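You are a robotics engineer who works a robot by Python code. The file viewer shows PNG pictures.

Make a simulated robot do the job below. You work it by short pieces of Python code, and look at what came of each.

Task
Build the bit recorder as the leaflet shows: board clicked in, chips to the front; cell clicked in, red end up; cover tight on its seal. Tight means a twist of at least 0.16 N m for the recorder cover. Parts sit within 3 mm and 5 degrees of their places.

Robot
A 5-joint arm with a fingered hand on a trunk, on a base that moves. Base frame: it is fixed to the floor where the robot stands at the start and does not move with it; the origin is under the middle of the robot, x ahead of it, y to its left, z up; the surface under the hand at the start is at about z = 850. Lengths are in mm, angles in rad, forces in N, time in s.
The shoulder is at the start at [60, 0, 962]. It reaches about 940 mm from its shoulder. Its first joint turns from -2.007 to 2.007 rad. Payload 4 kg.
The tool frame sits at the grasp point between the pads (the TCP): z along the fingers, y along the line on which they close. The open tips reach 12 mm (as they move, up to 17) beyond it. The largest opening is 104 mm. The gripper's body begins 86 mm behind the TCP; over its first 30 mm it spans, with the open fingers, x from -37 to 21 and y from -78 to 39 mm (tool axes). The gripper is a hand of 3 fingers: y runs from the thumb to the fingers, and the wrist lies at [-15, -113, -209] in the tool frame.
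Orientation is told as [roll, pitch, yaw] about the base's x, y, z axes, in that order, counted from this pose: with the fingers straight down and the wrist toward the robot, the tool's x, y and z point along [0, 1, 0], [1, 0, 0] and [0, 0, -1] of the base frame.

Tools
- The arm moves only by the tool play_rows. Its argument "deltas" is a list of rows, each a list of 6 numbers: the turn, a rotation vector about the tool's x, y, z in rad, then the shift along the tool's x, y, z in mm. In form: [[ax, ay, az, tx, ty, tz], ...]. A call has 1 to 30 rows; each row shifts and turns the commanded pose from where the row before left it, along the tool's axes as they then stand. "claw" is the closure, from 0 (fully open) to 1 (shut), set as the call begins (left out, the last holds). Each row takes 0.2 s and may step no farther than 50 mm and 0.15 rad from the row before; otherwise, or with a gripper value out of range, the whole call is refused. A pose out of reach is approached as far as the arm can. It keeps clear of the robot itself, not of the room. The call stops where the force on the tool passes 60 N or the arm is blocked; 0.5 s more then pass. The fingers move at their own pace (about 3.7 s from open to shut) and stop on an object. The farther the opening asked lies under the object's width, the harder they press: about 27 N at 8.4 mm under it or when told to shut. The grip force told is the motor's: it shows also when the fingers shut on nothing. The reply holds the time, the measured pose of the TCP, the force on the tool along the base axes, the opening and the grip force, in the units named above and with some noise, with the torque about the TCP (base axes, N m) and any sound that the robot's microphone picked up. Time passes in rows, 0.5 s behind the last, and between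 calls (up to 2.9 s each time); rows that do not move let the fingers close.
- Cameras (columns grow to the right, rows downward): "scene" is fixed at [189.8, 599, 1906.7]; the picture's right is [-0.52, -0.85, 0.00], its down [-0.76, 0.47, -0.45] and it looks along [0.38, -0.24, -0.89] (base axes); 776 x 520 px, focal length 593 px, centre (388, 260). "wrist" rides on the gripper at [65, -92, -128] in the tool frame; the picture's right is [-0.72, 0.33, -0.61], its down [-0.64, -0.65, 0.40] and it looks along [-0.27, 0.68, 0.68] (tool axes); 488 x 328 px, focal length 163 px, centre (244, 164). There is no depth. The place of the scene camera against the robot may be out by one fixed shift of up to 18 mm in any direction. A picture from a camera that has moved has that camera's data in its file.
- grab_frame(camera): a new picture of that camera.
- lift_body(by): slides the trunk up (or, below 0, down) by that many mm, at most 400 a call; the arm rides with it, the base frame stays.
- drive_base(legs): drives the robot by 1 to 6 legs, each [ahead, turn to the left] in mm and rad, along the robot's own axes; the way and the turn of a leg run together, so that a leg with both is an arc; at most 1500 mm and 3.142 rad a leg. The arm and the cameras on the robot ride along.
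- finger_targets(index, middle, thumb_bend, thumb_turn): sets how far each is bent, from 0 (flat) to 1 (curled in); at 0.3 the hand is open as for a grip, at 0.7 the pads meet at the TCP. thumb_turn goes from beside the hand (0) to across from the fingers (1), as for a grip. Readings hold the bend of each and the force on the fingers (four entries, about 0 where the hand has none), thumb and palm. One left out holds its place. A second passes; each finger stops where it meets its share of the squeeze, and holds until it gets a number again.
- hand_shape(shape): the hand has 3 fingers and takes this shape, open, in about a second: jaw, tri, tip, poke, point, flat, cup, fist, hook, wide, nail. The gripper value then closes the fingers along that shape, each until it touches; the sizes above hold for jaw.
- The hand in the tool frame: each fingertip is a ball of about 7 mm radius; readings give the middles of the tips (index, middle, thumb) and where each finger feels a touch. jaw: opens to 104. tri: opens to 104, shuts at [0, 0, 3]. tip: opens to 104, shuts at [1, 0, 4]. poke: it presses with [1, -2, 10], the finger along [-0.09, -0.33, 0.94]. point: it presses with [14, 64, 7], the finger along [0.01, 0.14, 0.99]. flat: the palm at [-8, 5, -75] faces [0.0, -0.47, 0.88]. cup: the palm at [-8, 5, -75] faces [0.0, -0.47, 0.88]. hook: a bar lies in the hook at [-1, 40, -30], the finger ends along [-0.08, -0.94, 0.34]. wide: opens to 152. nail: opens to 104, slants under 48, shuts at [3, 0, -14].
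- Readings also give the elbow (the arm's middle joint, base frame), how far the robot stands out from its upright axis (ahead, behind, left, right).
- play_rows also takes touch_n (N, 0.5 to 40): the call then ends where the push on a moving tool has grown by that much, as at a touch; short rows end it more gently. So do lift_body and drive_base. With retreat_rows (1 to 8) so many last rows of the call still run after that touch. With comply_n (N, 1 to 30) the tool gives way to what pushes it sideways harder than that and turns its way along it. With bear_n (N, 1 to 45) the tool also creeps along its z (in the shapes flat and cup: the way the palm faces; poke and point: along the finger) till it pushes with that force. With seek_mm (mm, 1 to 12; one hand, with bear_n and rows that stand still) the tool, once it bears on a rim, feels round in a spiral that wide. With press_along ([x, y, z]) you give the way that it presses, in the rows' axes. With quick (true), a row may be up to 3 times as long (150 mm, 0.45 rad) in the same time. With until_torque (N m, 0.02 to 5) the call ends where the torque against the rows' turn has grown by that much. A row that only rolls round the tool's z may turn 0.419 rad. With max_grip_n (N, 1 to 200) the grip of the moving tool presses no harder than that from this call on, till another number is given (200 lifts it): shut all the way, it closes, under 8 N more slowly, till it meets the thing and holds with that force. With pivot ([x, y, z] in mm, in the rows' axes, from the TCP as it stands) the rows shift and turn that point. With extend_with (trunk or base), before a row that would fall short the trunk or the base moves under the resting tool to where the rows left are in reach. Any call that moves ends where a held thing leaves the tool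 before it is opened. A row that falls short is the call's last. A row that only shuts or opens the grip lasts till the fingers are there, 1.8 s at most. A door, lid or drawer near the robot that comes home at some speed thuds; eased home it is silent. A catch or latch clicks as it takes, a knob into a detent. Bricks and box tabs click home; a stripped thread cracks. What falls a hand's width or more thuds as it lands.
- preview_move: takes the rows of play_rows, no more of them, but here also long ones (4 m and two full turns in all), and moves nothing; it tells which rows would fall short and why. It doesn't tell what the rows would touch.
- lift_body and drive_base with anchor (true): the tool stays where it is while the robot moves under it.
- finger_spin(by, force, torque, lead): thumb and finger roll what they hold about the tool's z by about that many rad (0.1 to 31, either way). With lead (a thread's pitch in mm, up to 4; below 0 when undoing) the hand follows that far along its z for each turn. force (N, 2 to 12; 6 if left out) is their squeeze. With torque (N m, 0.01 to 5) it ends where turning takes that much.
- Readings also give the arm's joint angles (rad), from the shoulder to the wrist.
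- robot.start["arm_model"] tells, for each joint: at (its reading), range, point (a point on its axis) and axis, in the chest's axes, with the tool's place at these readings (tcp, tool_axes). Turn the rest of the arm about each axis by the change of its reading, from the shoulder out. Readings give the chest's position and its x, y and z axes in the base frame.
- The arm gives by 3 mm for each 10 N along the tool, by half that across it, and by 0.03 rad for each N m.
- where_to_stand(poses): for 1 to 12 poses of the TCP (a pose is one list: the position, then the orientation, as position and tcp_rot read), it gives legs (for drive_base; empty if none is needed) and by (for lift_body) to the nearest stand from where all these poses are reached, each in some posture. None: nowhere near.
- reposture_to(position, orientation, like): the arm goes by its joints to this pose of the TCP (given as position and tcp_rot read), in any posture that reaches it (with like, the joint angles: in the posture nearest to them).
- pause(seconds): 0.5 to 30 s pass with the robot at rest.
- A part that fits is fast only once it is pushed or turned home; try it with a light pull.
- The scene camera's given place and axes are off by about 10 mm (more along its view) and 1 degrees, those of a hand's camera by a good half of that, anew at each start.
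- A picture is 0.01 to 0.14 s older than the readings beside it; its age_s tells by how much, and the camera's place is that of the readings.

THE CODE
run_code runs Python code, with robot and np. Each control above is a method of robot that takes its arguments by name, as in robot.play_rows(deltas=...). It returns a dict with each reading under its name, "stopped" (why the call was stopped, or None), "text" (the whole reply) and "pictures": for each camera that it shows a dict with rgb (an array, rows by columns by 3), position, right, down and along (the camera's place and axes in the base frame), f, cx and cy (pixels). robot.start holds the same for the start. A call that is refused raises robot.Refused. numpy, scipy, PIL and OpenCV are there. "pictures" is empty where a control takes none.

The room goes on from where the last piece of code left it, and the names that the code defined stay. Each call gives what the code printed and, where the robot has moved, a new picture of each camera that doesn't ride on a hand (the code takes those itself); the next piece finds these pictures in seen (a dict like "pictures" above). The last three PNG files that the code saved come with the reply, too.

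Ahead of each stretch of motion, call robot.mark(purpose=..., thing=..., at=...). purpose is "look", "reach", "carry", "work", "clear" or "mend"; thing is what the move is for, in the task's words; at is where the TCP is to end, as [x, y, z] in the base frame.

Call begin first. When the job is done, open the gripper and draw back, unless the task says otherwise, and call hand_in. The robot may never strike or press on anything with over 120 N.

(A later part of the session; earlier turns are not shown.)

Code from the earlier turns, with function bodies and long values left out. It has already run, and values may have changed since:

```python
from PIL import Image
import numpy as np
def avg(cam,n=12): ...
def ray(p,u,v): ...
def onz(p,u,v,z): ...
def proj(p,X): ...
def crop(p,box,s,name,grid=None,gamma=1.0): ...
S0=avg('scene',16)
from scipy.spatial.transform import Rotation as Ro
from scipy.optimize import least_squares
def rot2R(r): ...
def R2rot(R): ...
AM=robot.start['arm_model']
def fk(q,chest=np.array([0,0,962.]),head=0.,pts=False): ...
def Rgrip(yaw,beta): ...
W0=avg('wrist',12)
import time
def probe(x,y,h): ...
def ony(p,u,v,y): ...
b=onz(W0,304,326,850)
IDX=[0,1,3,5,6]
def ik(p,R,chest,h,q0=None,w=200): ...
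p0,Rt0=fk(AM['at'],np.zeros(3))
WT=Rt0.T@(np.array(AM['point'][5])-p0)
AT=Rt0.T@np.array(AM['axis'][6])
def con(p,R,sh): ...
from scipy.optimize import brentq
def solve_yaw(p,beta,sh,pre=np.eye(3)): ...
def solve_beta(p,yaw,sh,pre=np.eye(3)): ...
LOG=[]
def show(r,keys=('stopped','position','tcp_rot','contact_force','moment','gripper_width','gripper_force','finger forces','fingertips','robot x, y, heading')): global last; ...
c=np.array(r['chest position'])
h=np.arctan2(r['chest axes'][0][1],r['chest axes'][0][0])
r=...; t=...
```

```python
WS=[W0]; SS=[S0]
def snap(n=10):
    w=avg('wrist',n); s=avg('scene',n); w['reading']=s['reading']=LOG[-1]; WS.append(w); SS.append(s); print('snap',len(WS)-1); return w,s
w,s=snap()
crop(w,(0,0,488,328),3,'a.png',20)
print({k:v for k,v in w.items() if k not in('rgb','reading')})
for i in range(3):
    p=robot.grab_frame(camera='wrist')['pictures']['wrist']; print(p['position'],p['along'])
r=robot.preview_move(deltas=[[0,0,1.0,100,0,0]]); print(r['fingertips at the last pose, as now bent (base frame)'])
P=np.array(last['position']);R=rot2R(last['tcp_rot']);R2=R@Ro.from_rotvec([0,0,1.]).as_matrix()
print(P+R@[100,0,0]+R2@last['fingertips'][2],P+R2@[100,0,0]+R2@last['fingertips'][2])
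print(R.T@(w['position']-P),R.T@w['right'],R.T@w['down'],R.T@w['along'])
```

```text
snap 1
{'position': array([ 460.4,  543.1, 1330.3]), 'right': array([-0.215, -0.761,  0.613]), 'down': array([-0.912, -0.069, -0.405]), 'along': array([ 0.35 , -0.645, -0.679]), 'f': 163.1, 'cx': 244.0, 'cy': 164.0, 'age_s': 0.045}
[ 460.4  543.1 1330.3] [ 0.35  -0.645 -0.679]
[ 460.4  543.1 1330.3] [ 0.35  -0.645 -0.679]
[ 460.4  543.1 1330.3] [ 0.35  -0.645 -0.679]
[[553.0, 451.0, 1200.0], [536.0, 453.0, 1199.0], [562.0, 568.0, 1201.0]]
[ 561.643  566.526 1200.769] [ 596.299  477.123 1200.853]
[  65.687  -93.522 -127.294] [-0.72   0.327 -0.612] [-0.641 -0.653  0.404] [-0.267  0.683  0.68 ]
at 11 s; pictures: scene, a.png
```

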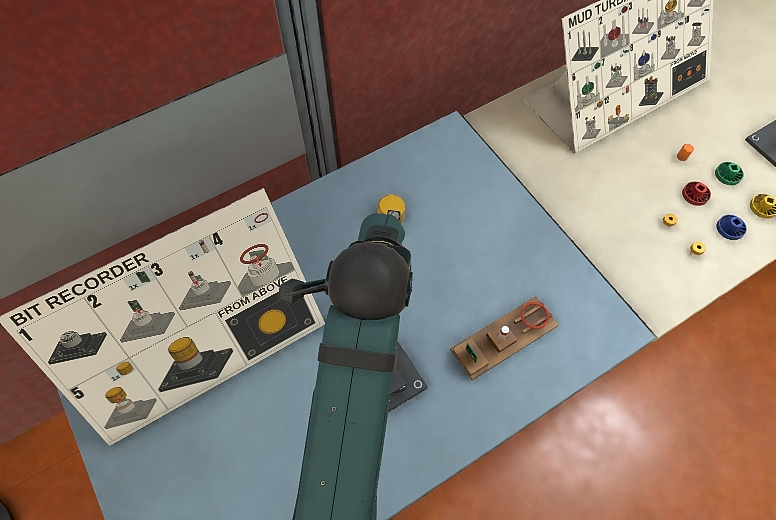

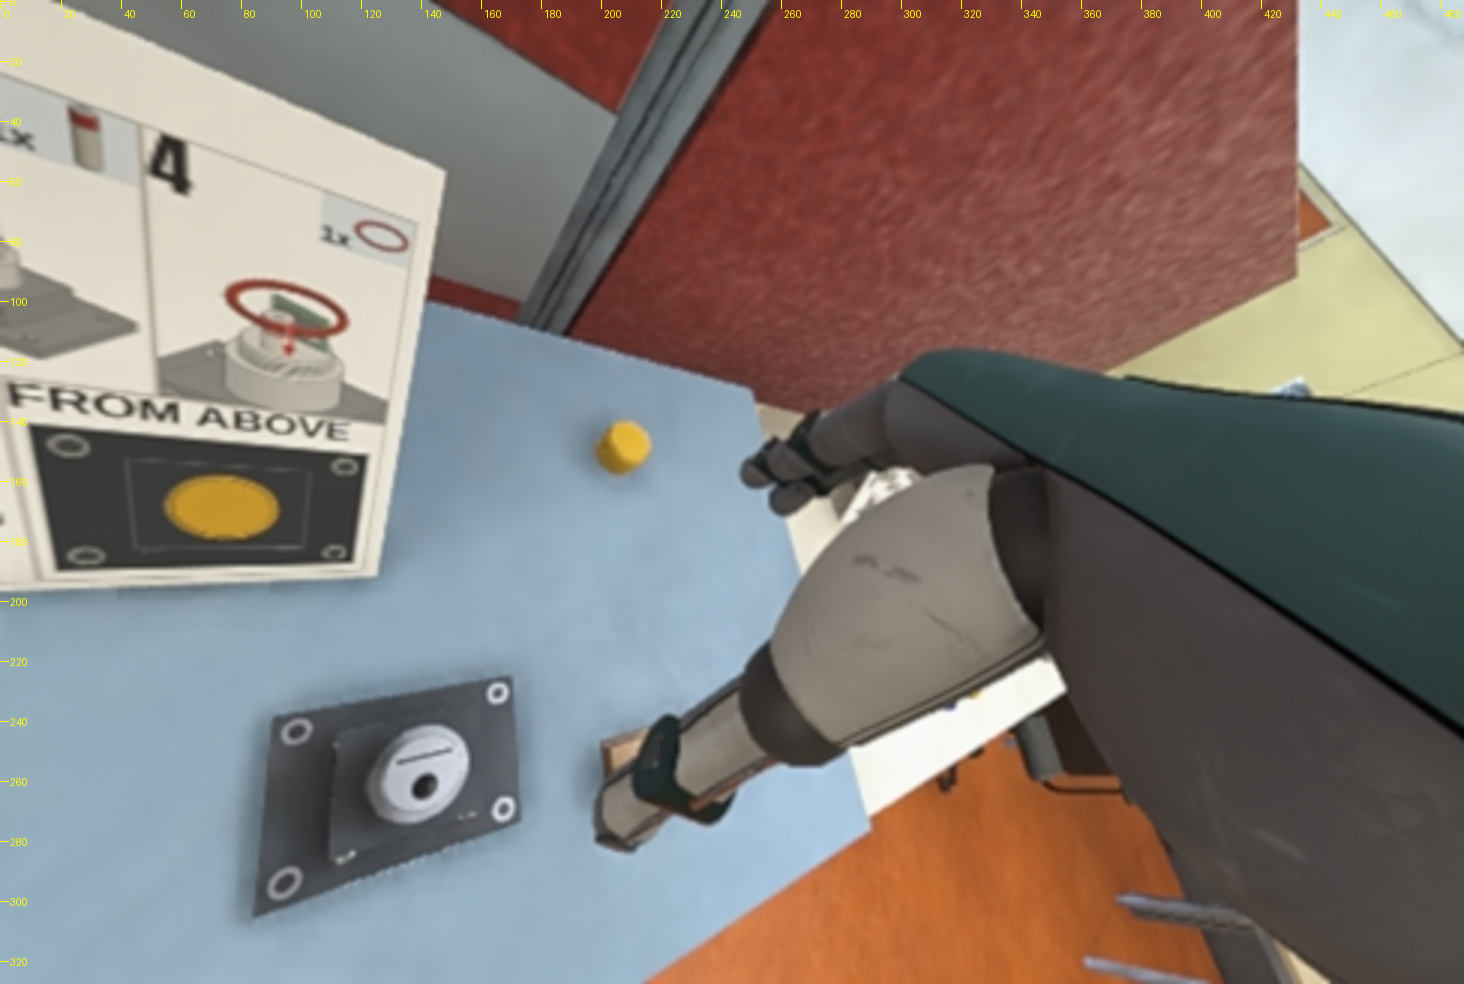

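```python
def shoulder(n=6):
    # mean over the latest readings taken at this stand
    c0=np.array(LOG[-1]['chest position']); a0=np.array(LOG[-1]['chest axes'][0]); L=[]
    for l in LOG[::-1][:30]:
        c=np.array(l['chest position']); a=np.array(l['chest axes'][0])
        if np.linalg.norm(c[:2]-c0[:2])>2.5 or np.linalg.norm(a-a0)>0.006: break
        L.append(c+60*a)
    return np.mean(L,0)
CMD=[np.array([489.8,433.3,1203.1]),rot2R(last['tcp_rot'])]
def rows_from(poses,start=None):
    p,R=start if start is not None else CMD; rows=[]
    for p2,R2 in poses:
        rows.append([float(v) for v in np.r_[Ro.from_matrix(R.T@R2).as_rotvec(),R.T@(p2-p)]]); p,R=p2,R2
    return rows
def play(poses,quiet=False,**kw):
    global CMD,last
    rows=rows_from(poses)
    r=robot.play_rows(deltas=rows,**kw)
    last=r; LOG.append({k:v for k,v in r.items() if k!='pictures'})
    P=np.array(r['position']);R=rot2R(r['tcp_rot'])
    if not quiet:
        skip=('elbow','trunk','robot x','stands','chest axes','shape')
        print(' | '.join(l for l in r['text'].split('\n') if not l.startswith(skip)))
        print('  err',P-poses[-1][0],Ro.from_matrix(R@poses[-1][1].T).as_rotvec())
    if r['stopped'] is None and 'bear_n' not in kw and 'comply_n' not in kw: CMD=[poses[-1][0].copy(),poses[-1][1].copy()]
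    else: CMD=[P,R]
    return r
def ease(n): 
    t=np.arange(1,n+1)/n; return t*t*(3-2*t)
def pose(p,beta,pre=np.eye(3)):
    p=np.array(p,float); return p,Rgrip(solve_yaw(p,beta,SH,pre),beta)@pre
SH=shoulder(); print(SH)
for z in (885,895,905): print(onz(S0,467,342.3,z),onz(S0,477.3,356,z))
T=np.array([388,312,1010.]); bA=solve_beta(T,-np.pi/2,SH); print(np.degrees(bA))
ps=[pose(CMD[0]+(T-CMD[0])*s,bA*s) for s in ease(12)]
pv=robot.preview_move(deltas=rows_from(ps)); print(pv['text'])
if 'would fall short: row' not in pv['text']:
    robot.mark(purpose='reach',thing='board',at=[388,312,895])
    play(ps,claw=0.6)
    w,s=snap(); crop(w,(0,0,488,328),3,'a.png',20)
```

```text
[  3.658 823.112 961.088]
[412.398 294.651 885.   ] [381.781 293.725 885.   ]
[410.219 297.63  895.   ] [379.902 296.712 895.   ]
[408.041 300.609 905.   ] [378.023 299.7   905.   ]
30.241925987557984
every row is in reach
fingertips at the last pose, as now bent (base frame): [[394.0, 254.0, 1011.0], [380.0, 253.0, 1001.0], [389.0, 371.0, 1008.0]]
time_s: 13.8 | position: [387.0, 313.0, 1010.9] | tcp_rot: [0.525, 0.001, -1.569] | contact_force: [0.1, -0.2, -0.5] | moment: [0.03, 0.04, 0.0] | gripper_width: 41.3 | gripper_force: 0.0 | bend: [0.54, 0.54, 0.54, 1.0] | finger forces: [0.1, 0.0, 0.1, 0.1, 0.1, 0.1] | fingertips: [[6.4, 27.2, 3.4], [-10.8, 26.4, 3.4], [-0.6, -28.7, 2.5]] | joint angles: [0.281, 0.293, 0.0, 1.644, 0.0, 0.394, 0.766] | joints allow a turn about the tool's z of: [0.0, 0.0] | chest position: [-42.3, 861.9, 961.1]
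  err [-1.   1.   0.9] [0.001 0.003 0.002]
snap 2
at 14 s; pictures: scene, a.png
```

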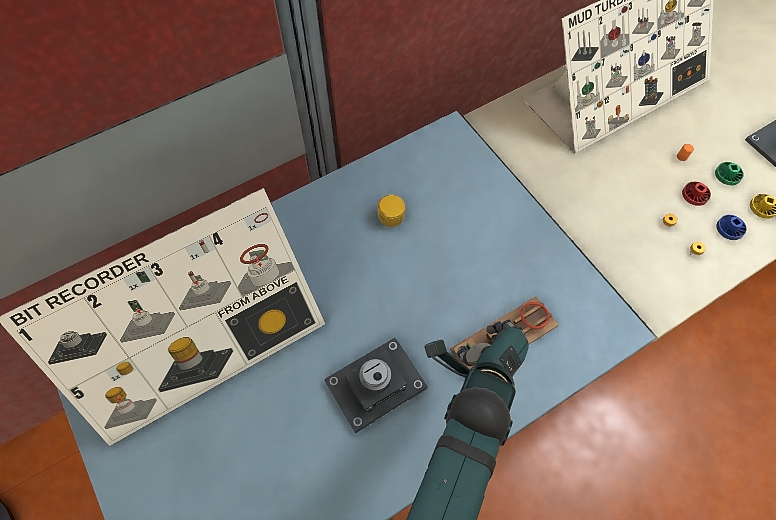

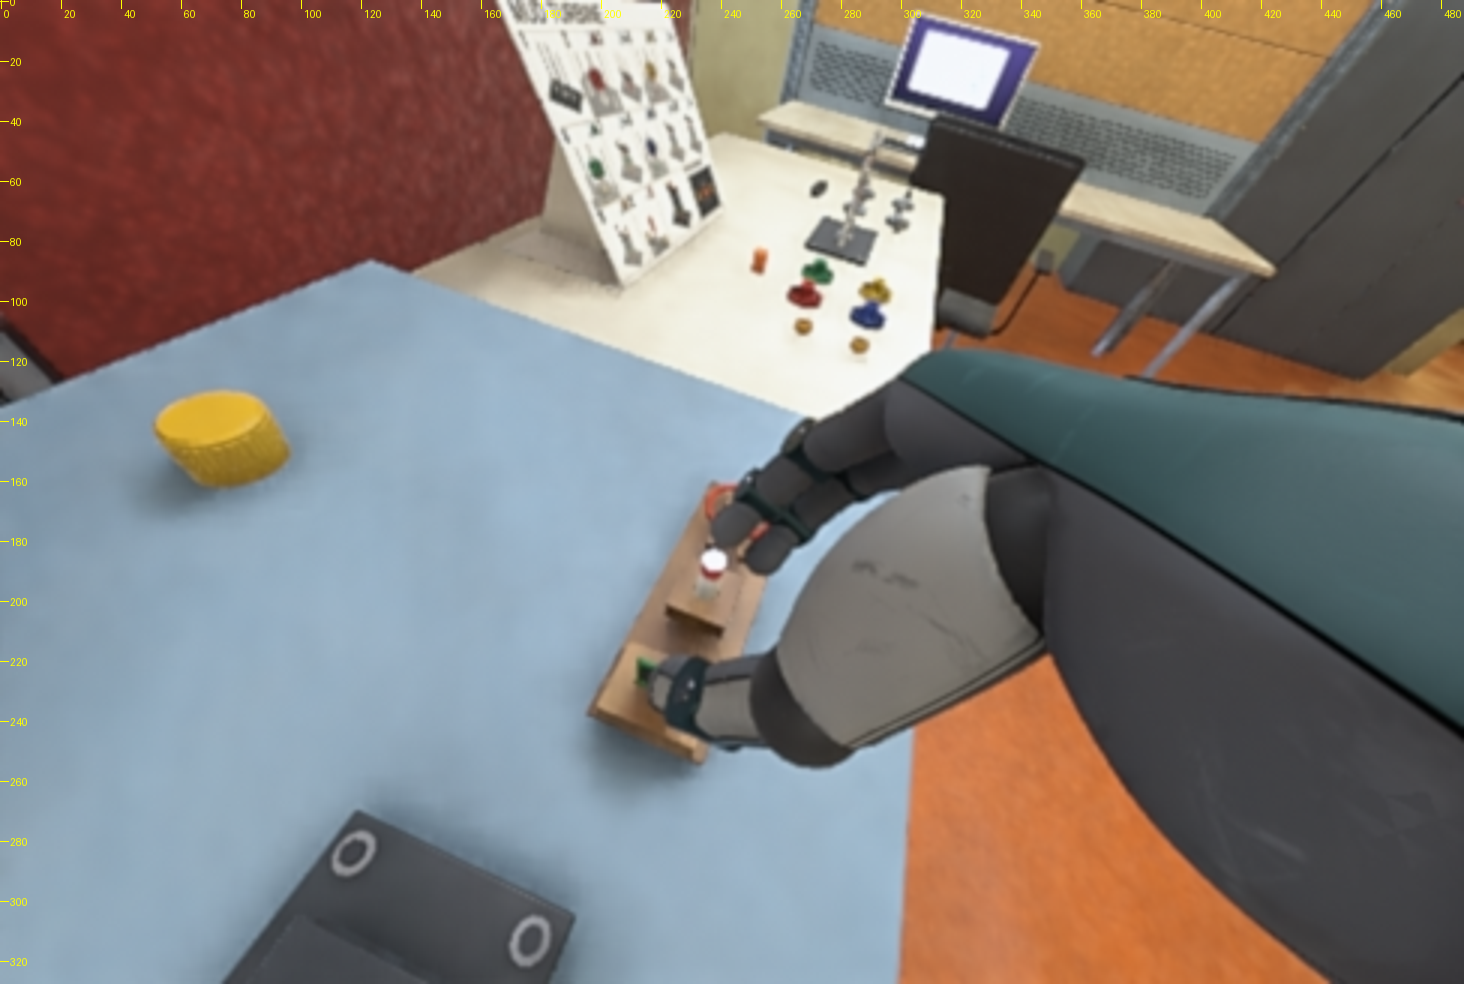

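```python
crop(WS[2],(185,150,285,265),10,'a.png',5,0.8)
crop(WS[2],(70,260,200,328),10,'b.png',5,0.8)
crop(WS[1],(75,215,215,315),10,'c.png',5,0.8)
for w in WS:
    P=np.array(w['reading']['position']);R=rot2R(w['reading']['tcp_rot'])
    print(R.T@(w['position']-P),R.T@w['right'],R.T@w['down'],R.T@w['along'])
```

```text
[  64.293  -93.563 -127.107] [-0.719  0.325 -0.615] [-0.64  -0.654  0.403] [-0.271  0.683  0.678]
[  65.687  -93.522 -127.294] [-0.72   0.327 -0.612] [-0.641 -0.653  0.404] [-0.267  0.683  0.68 ]
[  64.392  -91.859 -128.199] [-0.719  0.326 -0.613] [-0.641 -0.652  0.406] [-0.267  0.685  0.678]
at 14 s; pictures: a.png, b.png, c.png
```

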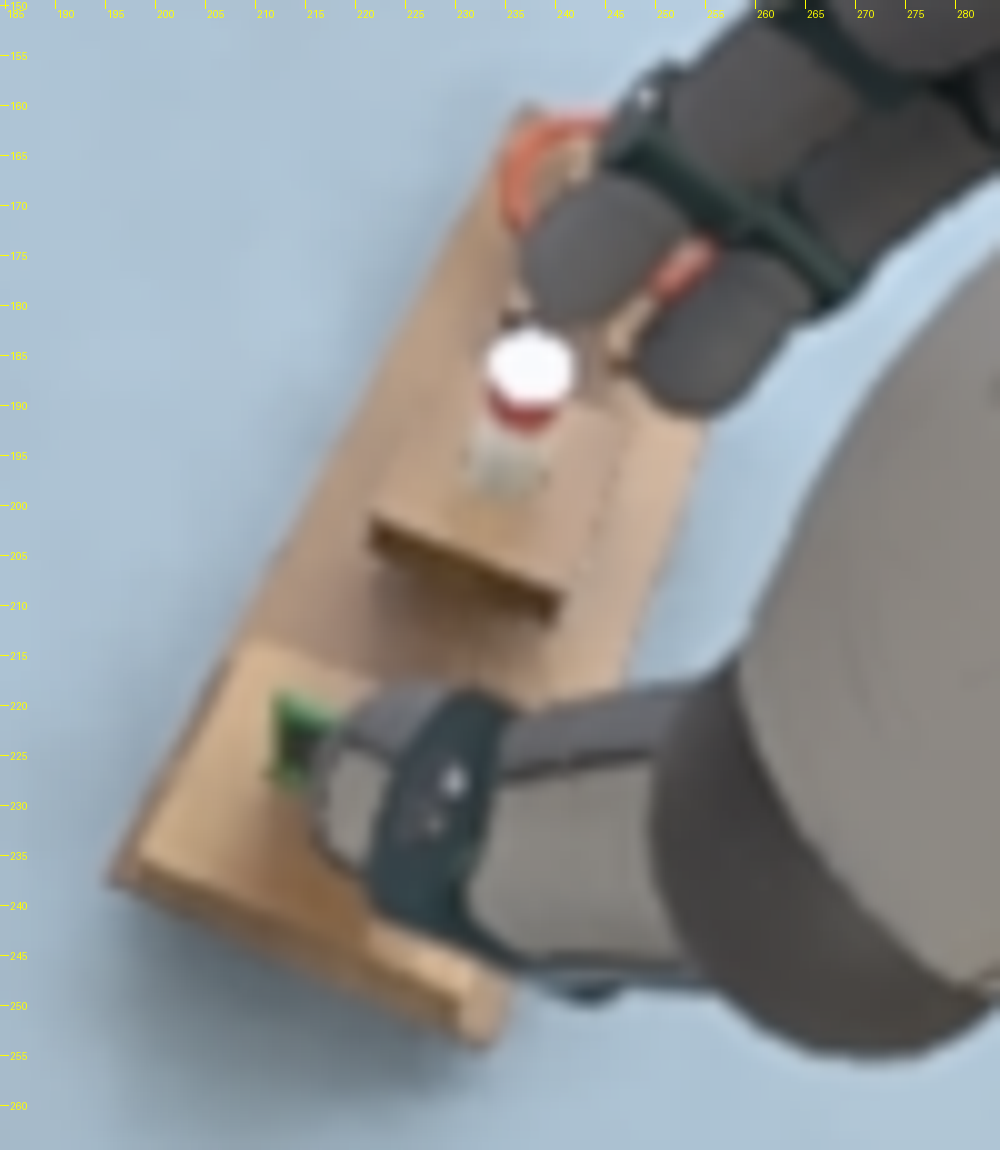

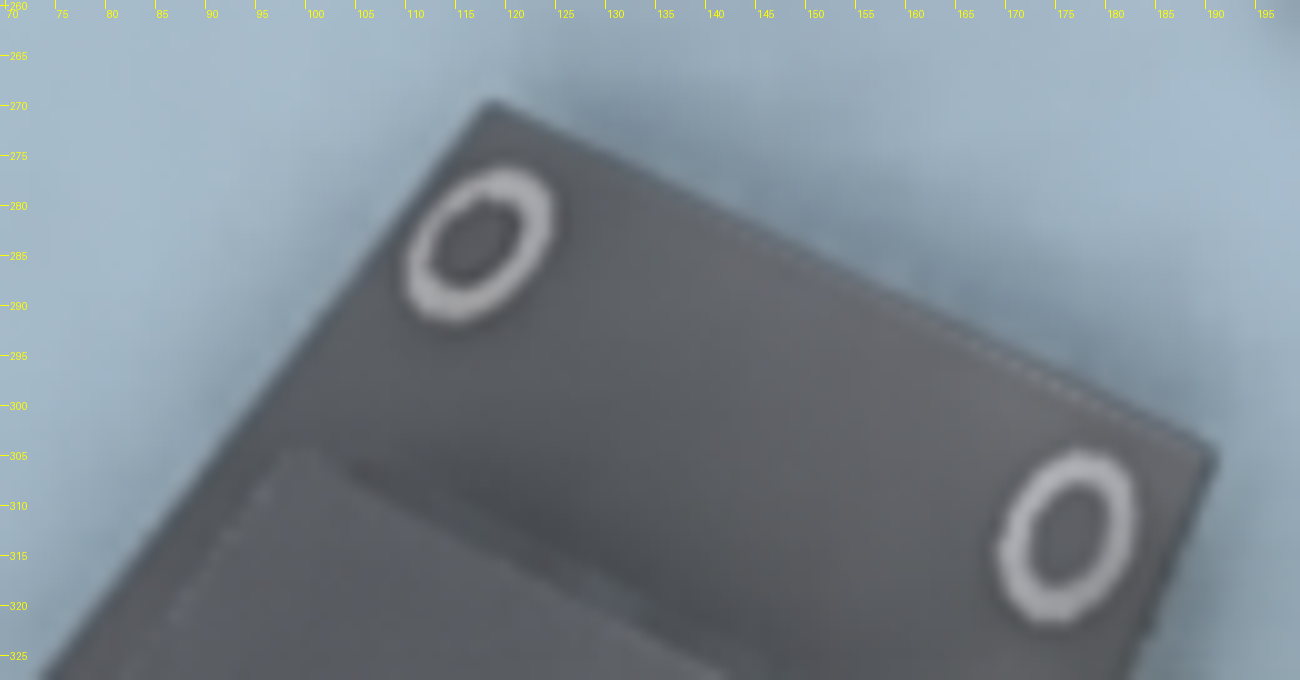

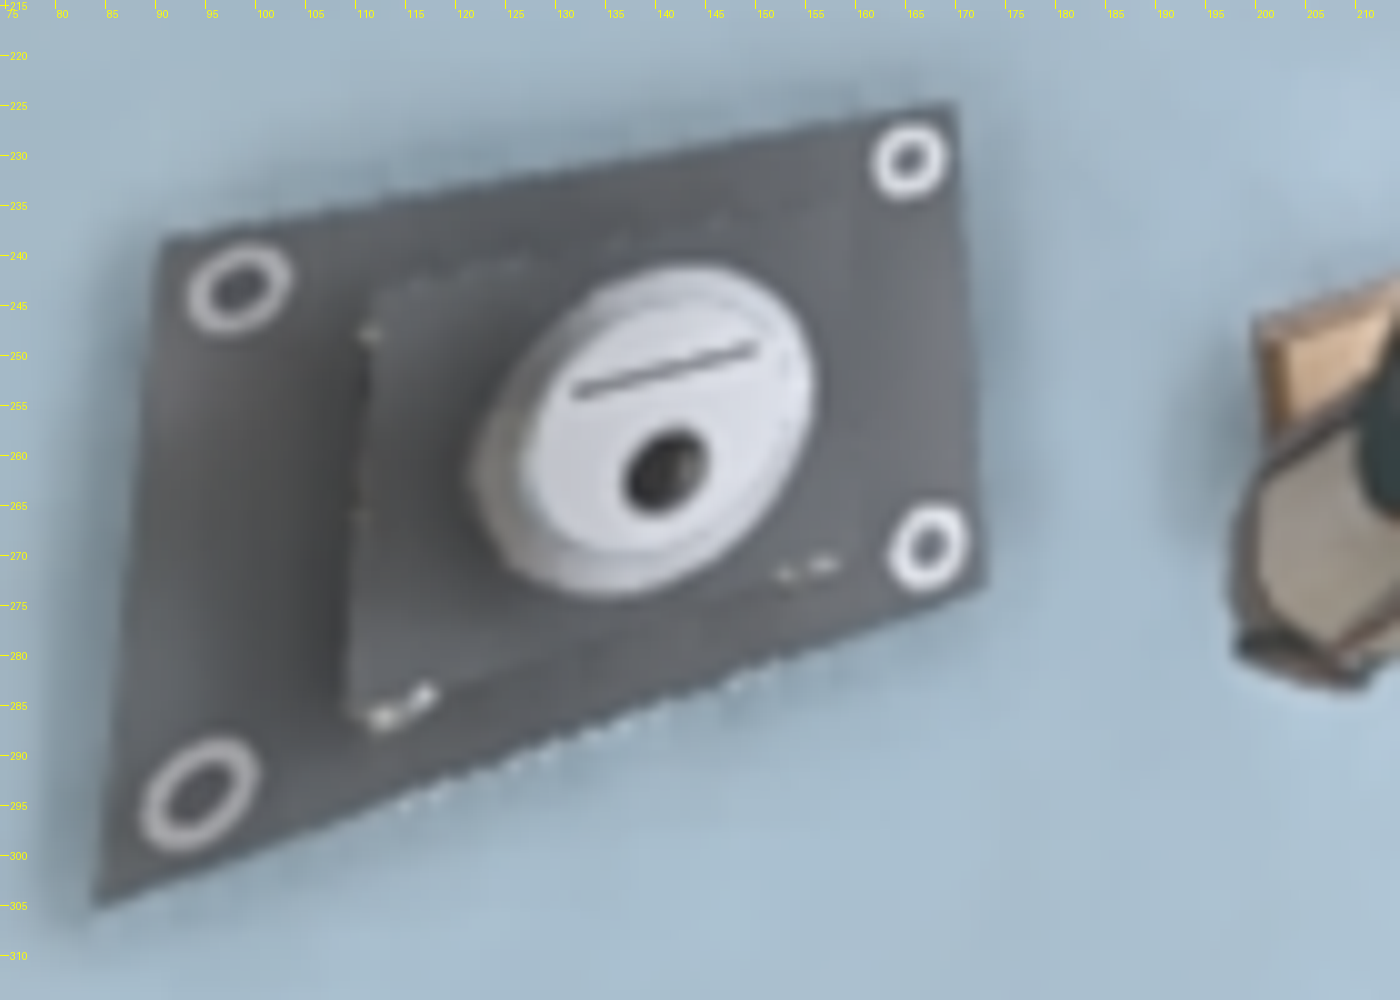

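```python
crop(SS[2],(450,305,540,375),14,'a.png',5,0.6)
crop(SS[0],(500,15,590,100),12,'b.png',5,0.6)
def montage(items,name):
    ims=[crop(*it[:3],'/tmp/x.png',*it[3:]) for it in items]
    M=Image.new('RGB',(sum(i.width for i in ims),max(i.height for i in ims))); x=0
    for i in ims: M.paste(i,(x,0)); x+=i.width
    M.save(name)
montage([(S0,(370,185,412,235),10,5),(WS[0],(50,125,100,175),10,5),(WS[2],(45,120,100,170),10,5)],'c.png')
```

```text
at 14 s; pictures: b.png, x.png, c.png
```

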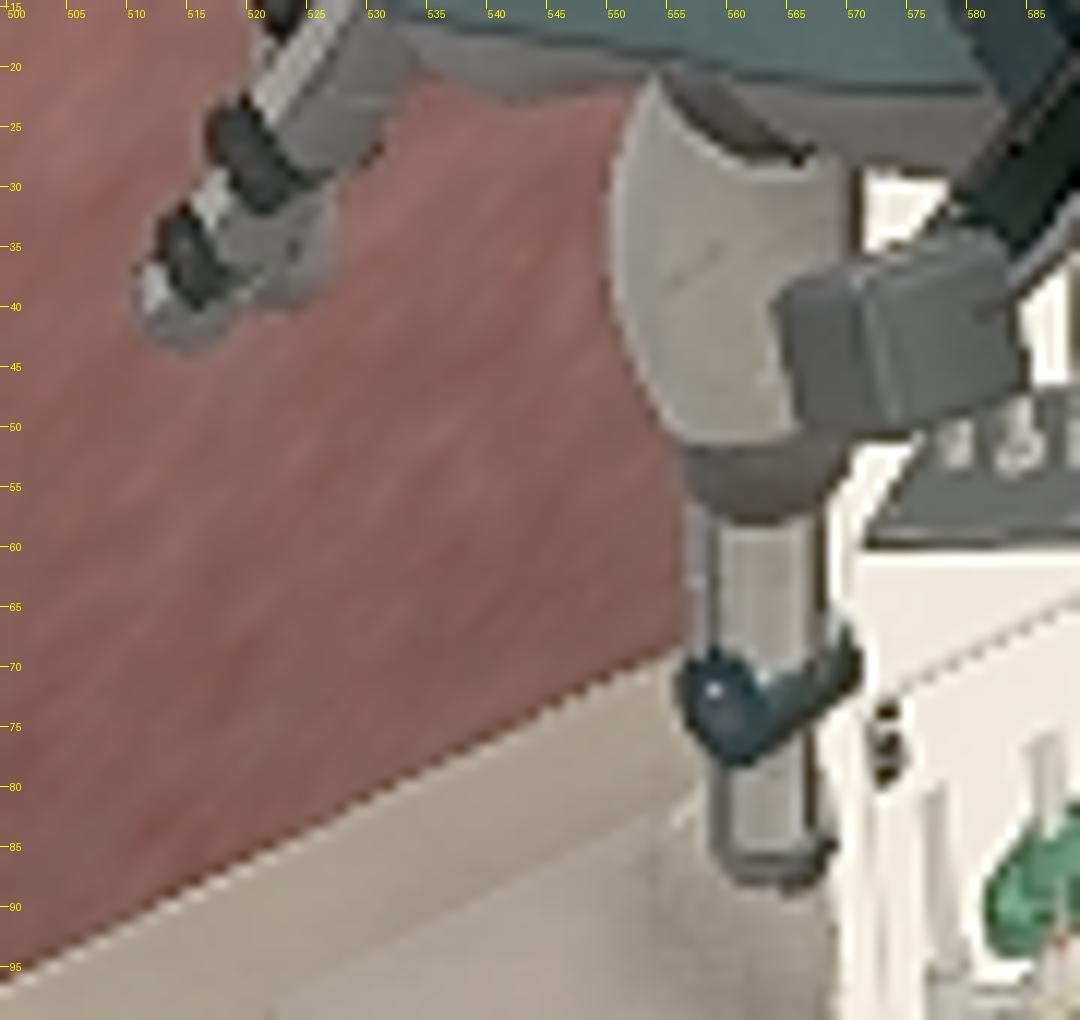

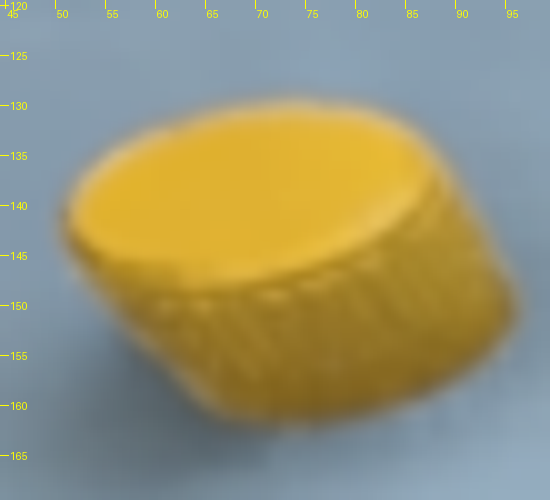

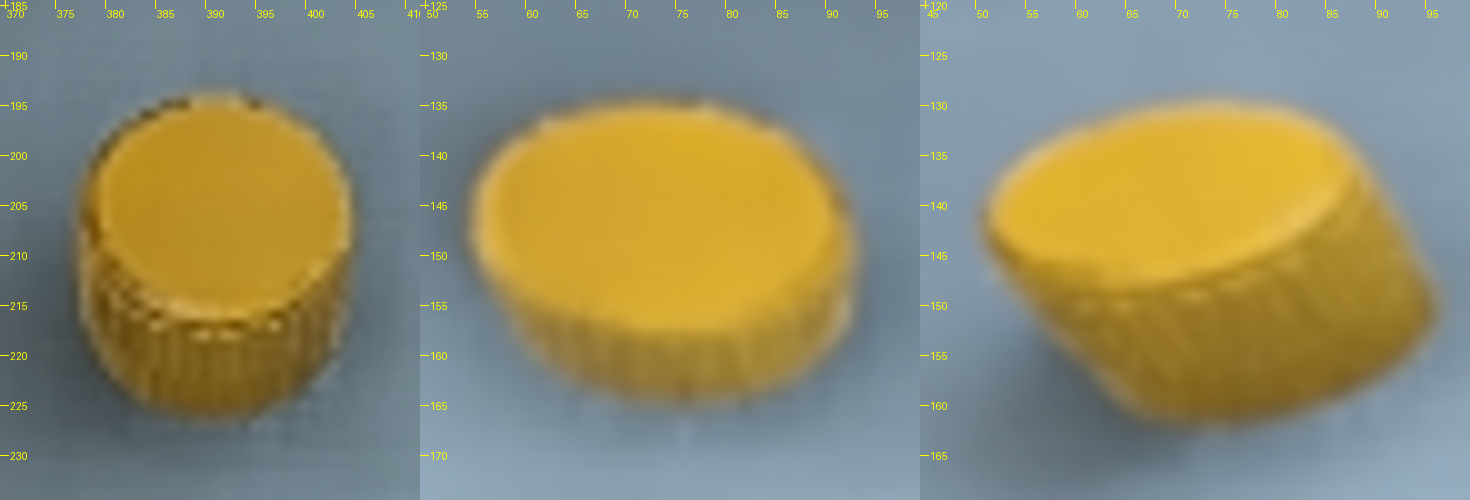

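```python
def crop_im(p,box,s,grid=None,gamma=1.0,marks=None,lines=None):
    from PIL import ImageDraw
    a=np.clip(p['rgb'],0,255); a=255*(a/255)**gamma
    im=Image.fromarray(a.astype(np.uint8)).crop(box)
    im=im.resize((im.width*s,im.height*s),Image.BICUBIC); d=ImageDraw.Draw(im)
    if grid:
        for u in range(-(-box[0]//grid)*grid,box[2],grid):
            x=(u-box[0])*s; d.line([(x,0),(x,8)],fill=(255,255,0)); d.text((x+2,8),str(u),fill=(255,255,0))
        for v in range(-(-box[1]//grid)*grid,box[3],grid):
            y=(v-box[1])*s; d.line([(0,y),(8,y)],fill=(255,255,0)); d.text((10,y-5),str(v),fill=(255,255,0))
    for m in (marks if marks is not None else []):
        x,y=(m[0]-box[0])*s,(m[1]-box[1])*s; d.line([(x-5,y),(x+5,y)],fill=(255,0,255)); d.line([(x,y-5),(x,y+5)],fill=(255,0,255))
    for L in (lines or []):
        d.line([((m[0]-box[0])*s,(m[1]-box[1])*s) for m in L],fill=(0,255,255))
    return im
def mont(ims,name,cols=99):
    rows=[ims[i:i+cols] for i in range(0,len(ims),cols)]
    M=Image.new('RGB',(max(sum(i.width for i in r) for r in rows),sum(max(i.height for i in r) for r in rows))); y=0
    for r in rows:
        x=0
        for i in r: M.paste(i,(x,y)); x+=i.width
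        y+=max(i.height for i in r)
    M.save(name)
L=[(SS[1],458,111),(SS[1],657,337),(SS[1],263,188),(SS[2],325,324),(SS[1],575,152),(SS[1],670,219),(SS[1],698,248),(SS[1],686,152),
(WS[1],251,129),(WS[1],290,276),(WS[1],149,57),(WS[1],126,192),(WS[1],209,148),(WS[2],124,87),(WS[2],207,95),(WS[2],268,109),(WS[2],286,115),(WS[2],253,87),(WS[0],207,178),(SS[2],491,329)]
mont([crop_im(p,(u-12,v-12,u+13,v+13),10,5) for p,u,v in L],'a.png',5)
crop_im(SS[2],(450,305,540,375),14,5,0.6).save('b.png')
```

```text
at 14 s; pictures: a.png, b.png
```

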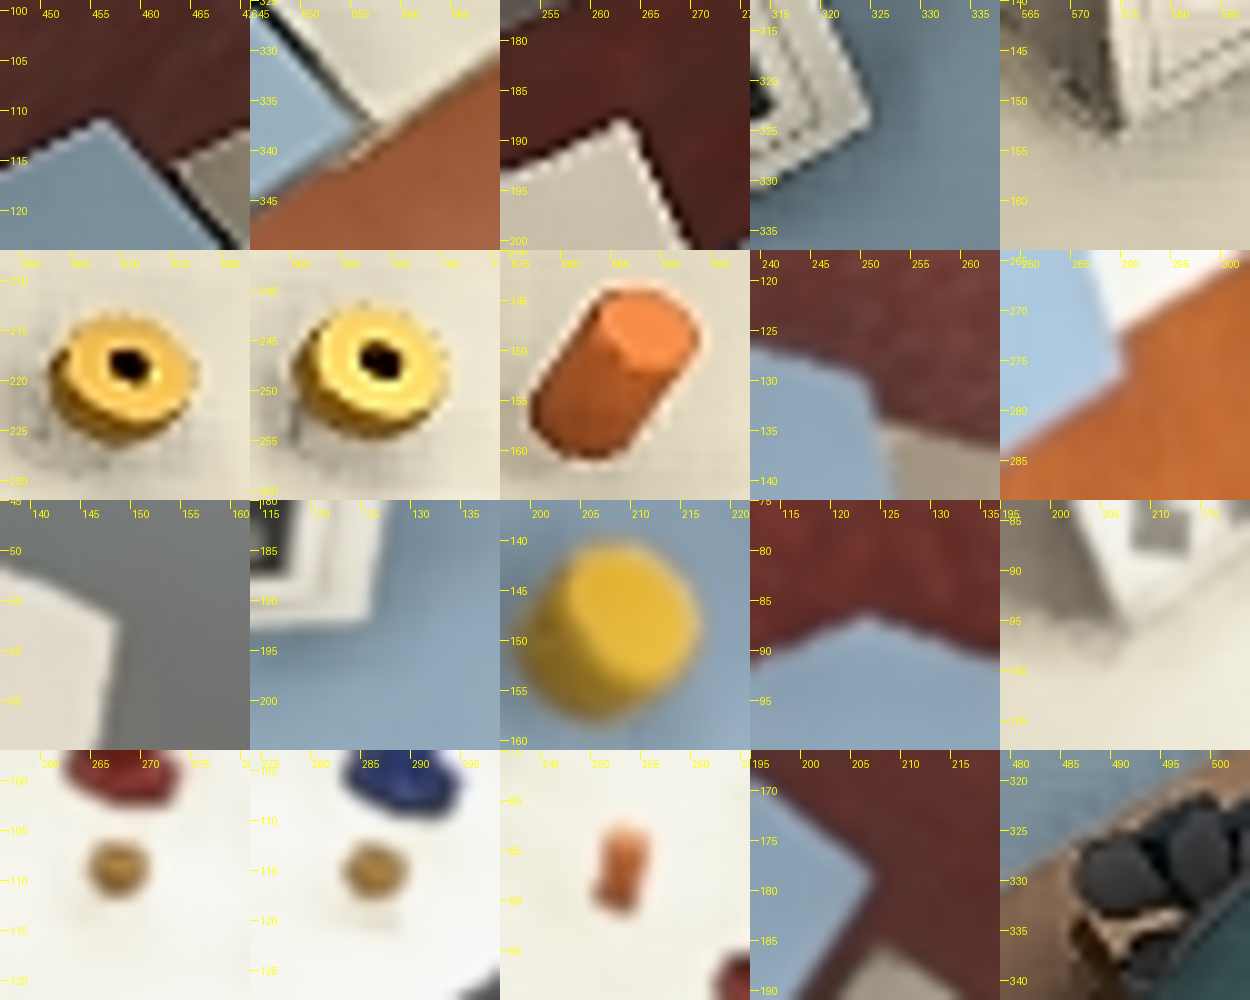

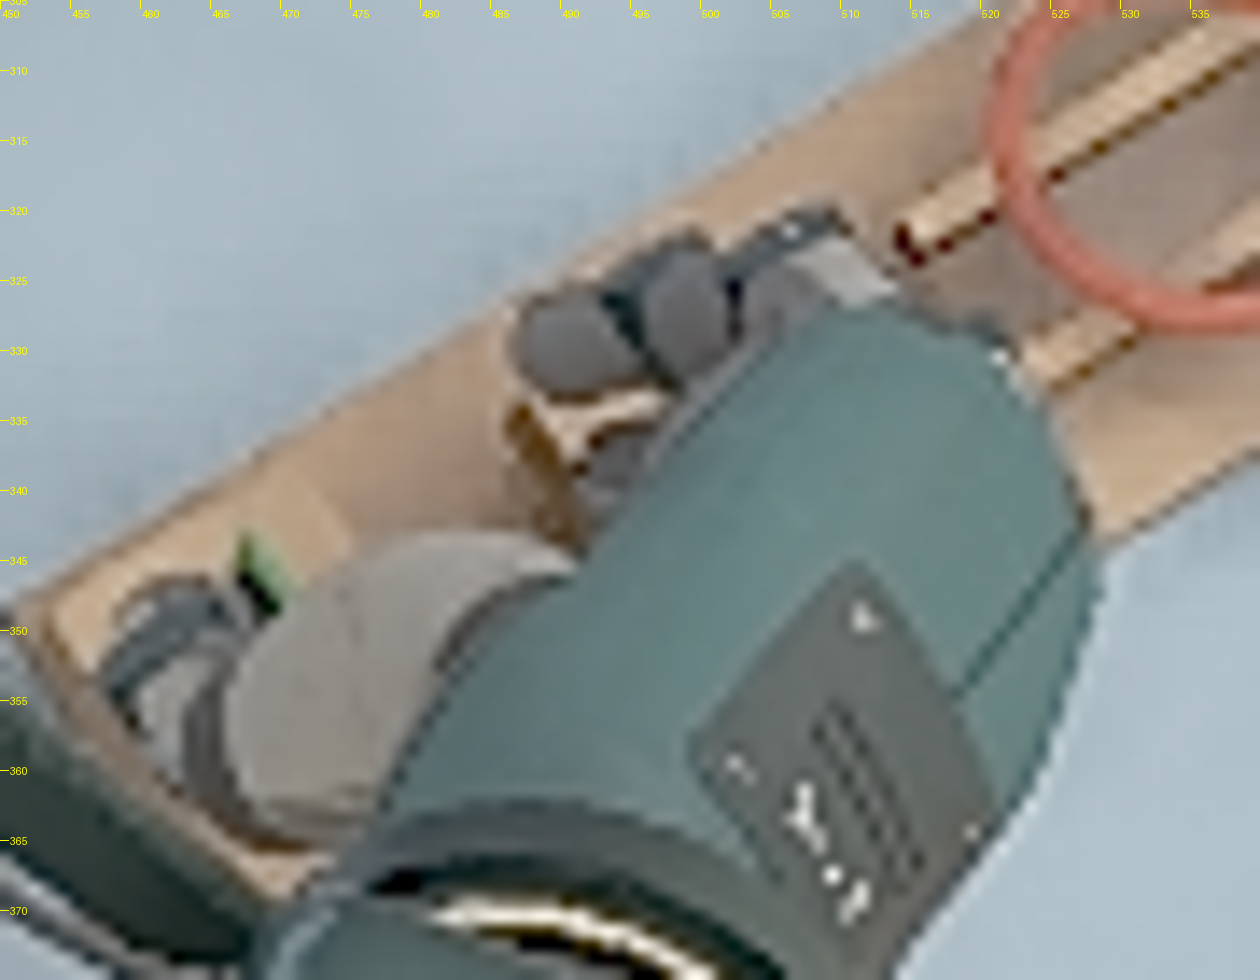

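```python
OBS={'S':dict(BL=(333.7,380.9),BR=(392.9,345.8),FR=(418.0,384.3),FL=(357.6,421.6),hole=(377.6,376.4),slotL=(364.3,372.9),slotR=(380.1,363.3),pcBR=(395.0,337.3),
 cell=(505.4,329.5),btp=(467.7,342.8),bbp=(465.2,348.0),cb1=(487.4,333.1),cb2=(499.8,350.3),bb1=(453.7,348.3),bb2=(471.2,373.8),trfar=(535.8,296.1),tr2=(471.8,380.5),tr1=(449.7,349.2),cover=(392.4,205.8),
 tabB=(456.5,110.6),tabF=(655.6,337.8),leafT=(263.6,187.6),leafB=(325.3,323.9),y1=(670.3,219.7),y2=(698.0,248.3),org=(685.5,152.4)),
 0:dict(cover=(73.5,146.7),tabB=(207.7,178.7)),
 1:dict(BL=(98.9,243.9),BR=(165.9,231.1),FR=(167.9,269.7),FL=(94.9,294.4),hole=(141.6,262.2),slotL=(132.1,254.3),slotR=(150.8,249.8),pcBR=(170.7,225.0),tr1=(200.2,246.8),bb1=(203.4,249.2),tabB=(250.7,129.8),tabF=(290.5,276.7),leafT=(149.0,57.2),leafB=(126.0,192.1),cover=(210.3,147.6)),
 2:dict(BR=(117.9,284.4),FR=(176.7,313.7),pcBR=(119.0,269.6),cell=(238.0,186.8),btp=(212.6,219.3),bbp=(212.4,228.2),cb1=(222.2,201.2),cb2=(241.3,209.4),bb1=(198.9,235.2),bb2=(231.3,249.5),trfar=(237.2,160.2),tr1=(195.4,238.2),tr2=(233.7,255.3),cover=(70.2,139.2),tabB=(123.6,86.5),y1=(267.8,109.0),y2=(286.5,115.1),org=(253.1,86.9))}
TIPS=[('W',0,0,(251.3,157.8),.7),('W',0,1,(262,167.2),.7),('W',2,0,(243.2,176.2),.7),('W',2,1,(254.7,185.7),.7),
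 ('S',0,0,(515.2,40.3),.6),('S',0,2,(563.8,84.8),.6),('S',0,1,(523.8,36.7),.8),('S',2,0,(490.3,329.8),.5),('S',2,2,(463.2,350.3),1.)]
def camR(p):
    M=np.array([p['right'],p['down'],p['along']]).T; U,_,V=np.linalg.svd(M); return U@V
def mount():
    ts=[];Rs=[]
    for w in WS:
        P=np.array(w['reading']['position']);R=rot2R(w['reading']['tcp_rot']); ts.append(R.T@(w['position']-P)); Rs.append(R.T@camR(w))
    t=np.clip(np.mean(ts,0),np.array([65,-92,-128])-.5,np.array([65,-92,-128])+.5)
    return t,Ro.from_matrix(Rs).mean().as_matrix()
MT,MR=mount()
def toolpose(w):
    R=camR(w)@MR.T; return w['position']-R@MT,R
def corr(p,c):
    R=camR(p); R2=R@Ro.from_rotvec(c[3:6]).as_matrix(); q=dict(p)
    q.update(position=p['position']+R@c[:3],right=R2[:,0],down=R2[:,1],along=R2[:,2],f=p['f']*(1+c[6]),k=c[7]); return q
def proj(p,X):
    d=np.array(X)-p['position']; z=d@p['along']; x=(d@p['right'])/z; y=(d@p['down'])/z; s=1+p.get('k',0)*(x*x+y*y)
    return np.stack([p['cx']+p['f']*x*s,p['cy']+p['f']*y*s],-1)
def ray(p,u,v):
    xd,yd=(u-p['cx'])/p['f'],(v-p['cy'])/p['f']; x,y=xd,yd
    for i in range(10):
        s=1+p.get('k',0)*(x*x+y*y); x,y=xd/s,yd/s
    d=np.array(p['along'])+x*np.array(p['right'])+y*np.array(p['down'])
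    return np.array(p['position']),d/np.linalg.norm(d)
SAMEZ=[('BL','BR'),('BR','FR'),('FR','FL'),('hole','slotL'),('slotL','slotR'),('cb1','cb2'),('bb1','bb2'),('tabB','tabF'),('tr1','tabF'),('tr2','tr1')]
SIG=dict(BL=.2,BR=.2,FR=.2,FL=.2,hole=.2,cover=.7,leafT=.6,tr1=.7,tr2=.7)
def BA(sf=1e-5,sk=1e-5,verbose=True,sp=0.3,sr=0.001):
    global CS,CW,PT,DW
    names=sorted({n for o in OBS.values() for n in o}); views=[k for k in OBS if k!='S']
    X0=[]
    for n in names:
        k=[k for k in OBS if n in OBS[k]][0]; X0.append(onz(S0 if k=='S' else WS[k],*OBS[k][n],1100 if n=='leafT' else 870))
    x0=np.r_[np.zeros(16+6*len(views)),np.ravel(X0)]
    def un(x): return x[:8],x[8:16],dict(zip(views,x[16:16+6*len(views)].reshape(-1,6))),dict(zip(names,x[16+6*len(views):].reshape(-1,3)))
    def f(x,lab=None):
        cs,cw,dw,P=un(x); res=[cs/np.array([12,12,15,.017,.017,.017,sf,sk]),cw/np.array([5,5,7,.01,.01,.01,sf,sk])]
        cams={'S':corr(S0,cs)}
        for k in views: cams[k]=corr(WS[k],cw+np.r_[dw[k],0,0]); res.append(dw[k]/np.array([sp]*3+[sr]*3))
        for k,o in OBS.items():
            ns=list(o); e=proj(cams[k],[P[n] for n in ns])-np.array([o[n] for n in ns])
            res.append((e/np.array([SIG.get(n,.4) for n in ns])[:,None]).ravel())
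            if lab is not None: lab+= [(k,n,ee) for n,ee in zip(ns,e)]
        for c,k,i,uv,s in TIPS:
            p,R=toolpose(WS[k]); X=p+R@WS[k]['reading']['fingertips'][i]
            e=proj(cams['S'] if c=='S' else corr(WS[k],cw),X)-uv; res.append(e/s)
            if lab is not None: lab.append((c+str(k),'tip%d'%i,e))
        res.append([(P[a][2]-P[b][2])/0.3 for a,b in SAMEZ])
        return np.concatenate(res)
    s=least_squares(f,x0,loss='soft_l1',f_scale=1.5,x_scale='jac'); CS,CW,DW,PT=un(s.x)
    sd=np.sqrt(np.diag(np.linalg.inv(s.jac.T@s.jac))); sds=un(sd)
    print('cost',s.cost,len(s.fun)-len(x0)); print('CS',CS,sds[0]); print('CW',CW,sds[1])
    if verbose:
        lab=[];f(s.x,lab)
        print([(k,n,e.round(1).tolist()) for k,n,e in lab if np.abs(e).max()>0.6])
        for n in names: print(n,PT[n].round(1),sds[3][n].round(1))
BA(0.02,0.03,False); BA()
```

```text
cost 15.80186092680016 72
CS [-1.565  4.768  5.043  0.014 -0.002 -0.007 -0.     0.013] [3.645 3.776 9.874 0.003 0.004 0.002 0.01  0.02 ]
CW [ 0.313 -0.633 14.876 -0.     0.006 -0.008  0.003  0.001] [0.689 0.712 2.518 0.003 0.003 0.002 0.006 0.003]
cost 16.16351652302168 72
CS [-1.266  5.611  6.64   0.015 -0.002 -0.007 -0.     0.   ] [3.578 3.608 1.813 0.003 0.004 0.002 0.    0.   ]
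CW [ 0.203 -0.528 16.166  0.     0.007 -0.009  0.     0.   ] [0.652 0.652 1.763 0.002 0.002 0.002 0.    0.   ]
[('S', 'bbp', [-0.2, 0.7]), ('W0', 'tip0', [1.3, -0.2]), ('W0', 'tip1', [-0.8, -0.7]), ('W2', 'tip1', [-0.2, 1.1]), ('S0', 'tip2', [-0.3, -0.7]), ('S0', 'tip1', [-0.9, 0.7]), ('S2', 'tip2', [0.5, 0.7])]
BL [494.5 527.5 859.6] [0.8 1.  2.1]
BR [496.  402.8 859.6] [0.8 1.  2.1]
FL [410.2 526.6 859.5] [0.8 1.  2.1]
FR [411.4 402.1 859.5] [0.6 1.1 2.1]
bb1 [432.9 311.5 865. ] [0.9 1.5 3.6]
bb2 [376.9 311.1 865. ] [0.8 1.5 3.6]
bbp [415.1 302.5 893.3] [1.8 3.3 9.8]
btp [418.2 296.8 908.3] [1.6 3.  7.8]
cb1 [423.9 243.3 870.8] [1.  2.  3.9]
cb2 [385.3 243.5 870.8] [0.9 2.  3.9]
cell [405.1 223.8 904.7] [0.9 2.1 3.7]
cover [740.8 255.6 888. ] [1.3 1.2 2.2]
hole [445.  464.7 920.6] [0.7 1.  2.5]
leafB [600.5 487.4 853.3] [ 4.6  1.7 12.8]
leafT [ 756.3  489.  1109.5] [3.5 1.2 3.7]
org [ 552.2 -399.   835.2] [2.3 5.8 5.1]
pcBR [509.1 389.9 855.8] [1.2 1.1 2.9]
slotL [462.1 480.4 920.5] [0.9 1.1 2.5]
slotR [462.4 449.3 920.6] [0.8 1.1 2.5]
tabB [909.2 -21.9 847.8] [2.  1.8 2.6]
tabF [258.2 -28.4 847.8] [1.3 2.3 2.6]
tr1 [439.3 313.1 847.8] [1.  1.4 2.6]
tr2 [369.5 312.5 847.8] [1.  1.5 2.6]
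trfar [441.1 113.4 853.4] [1.2 2.6 4. ]
y1 [ 440.8 -251.9  826.7] [1.7 4.6 4.7]
y2 [ 359.8 -250.4  828.8] [1.6 4.5 4.5]
at 14 s; pictures: none, as the robot has not moved
```

```python
SH=shoulder()
YAW0=np.arctan2(PT['BR'][0]-PT['BL'][0]+PT['FR'][0]-PT['FL'][0],PT['BL'][1]-PT['BR'][1]+PT['FL'][1]-PT['FR'][1]); print(YAW0)
print(toolpose(WS[2]),CMD)
T=np.array([404,295,930.]); b1=solve_beta(T,-np.pi/2+YAW0,SH); print(np.degrees(b1))
ps=[pose(CMD[0]+(T-CMD[0])*np.array([min(1,s*1.2),min(1,s*1.2),s]),bA+(b1-bA)*s) for s in ease(5)]
robot.mark(purpose='reach',thing='board',at=[404,295,893])
play(ps); bA=b1
w,s=snap(); print(toolpose(w))
crop_im(w,(0,0,488,328),3,20).save('a.png')
crop_im(w,(190,140,290,260),10,5,0.8).save('b.png')
crop_im(s,(445,315,525,385),14,5,0.6).save('c.png')
```

```text
0.01064065529662836
(array([ 386.434,  312.111, 1011.442]), array([[ 0.865,  0.002,  0.502],
       [ 0.002, -1.   ,  0.   ],
       [ 0.502,  0.001, -0.865]])) [array([ 388.,  312., 1010.]), array([[ 0.864,  0.   ,  0.504],
       [ 0.   , -1.   ,  0.   ],
       [ 0.504,  0.   , -0.864]])]
29.911209638401488
time_s: 15.2 | position: [404.0, 295.1, 929.4] | tcp_rot: [0.522, 0.002, -1.562] | contact_force: [-0.2, 0.3, -0.2] | moment: [-0.01, -0.01, 0.01] | gripper_width: 41.3 | gripper_force: 0.1 | bend: [0.54, 0.54, 0.54, 1.0] | finger forces: [0.0, 0.1, 0.1, 0.0, 0.1, 0.0] | fingertips: [[6.4, 27.2, 3.4], [-10.8, 26.4, 3.4], [-0.6, -28.7, 2.5]] | joint angles: [0.274, 0.44, 0.0, 1.669, 0.0, 0.229, 0.764] | joints allow a turn about the tool's z of: [0.0, 0.0] | chest position: [-42.2, 861.9, 961.1]
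  err [ 0.   0.1 -0.6] [ 0.002  0.    -0.002]
snap 3
(array([403.287, 295.381, 931.129]), array([[ 0.867,  0.009,  0.498],
       [ 0.008, -1.   ,  0.004],
       [ 0.498, -0.   , -0.867]]))
at 15 s; pictures: scene, a.png, b.png, c.png
```

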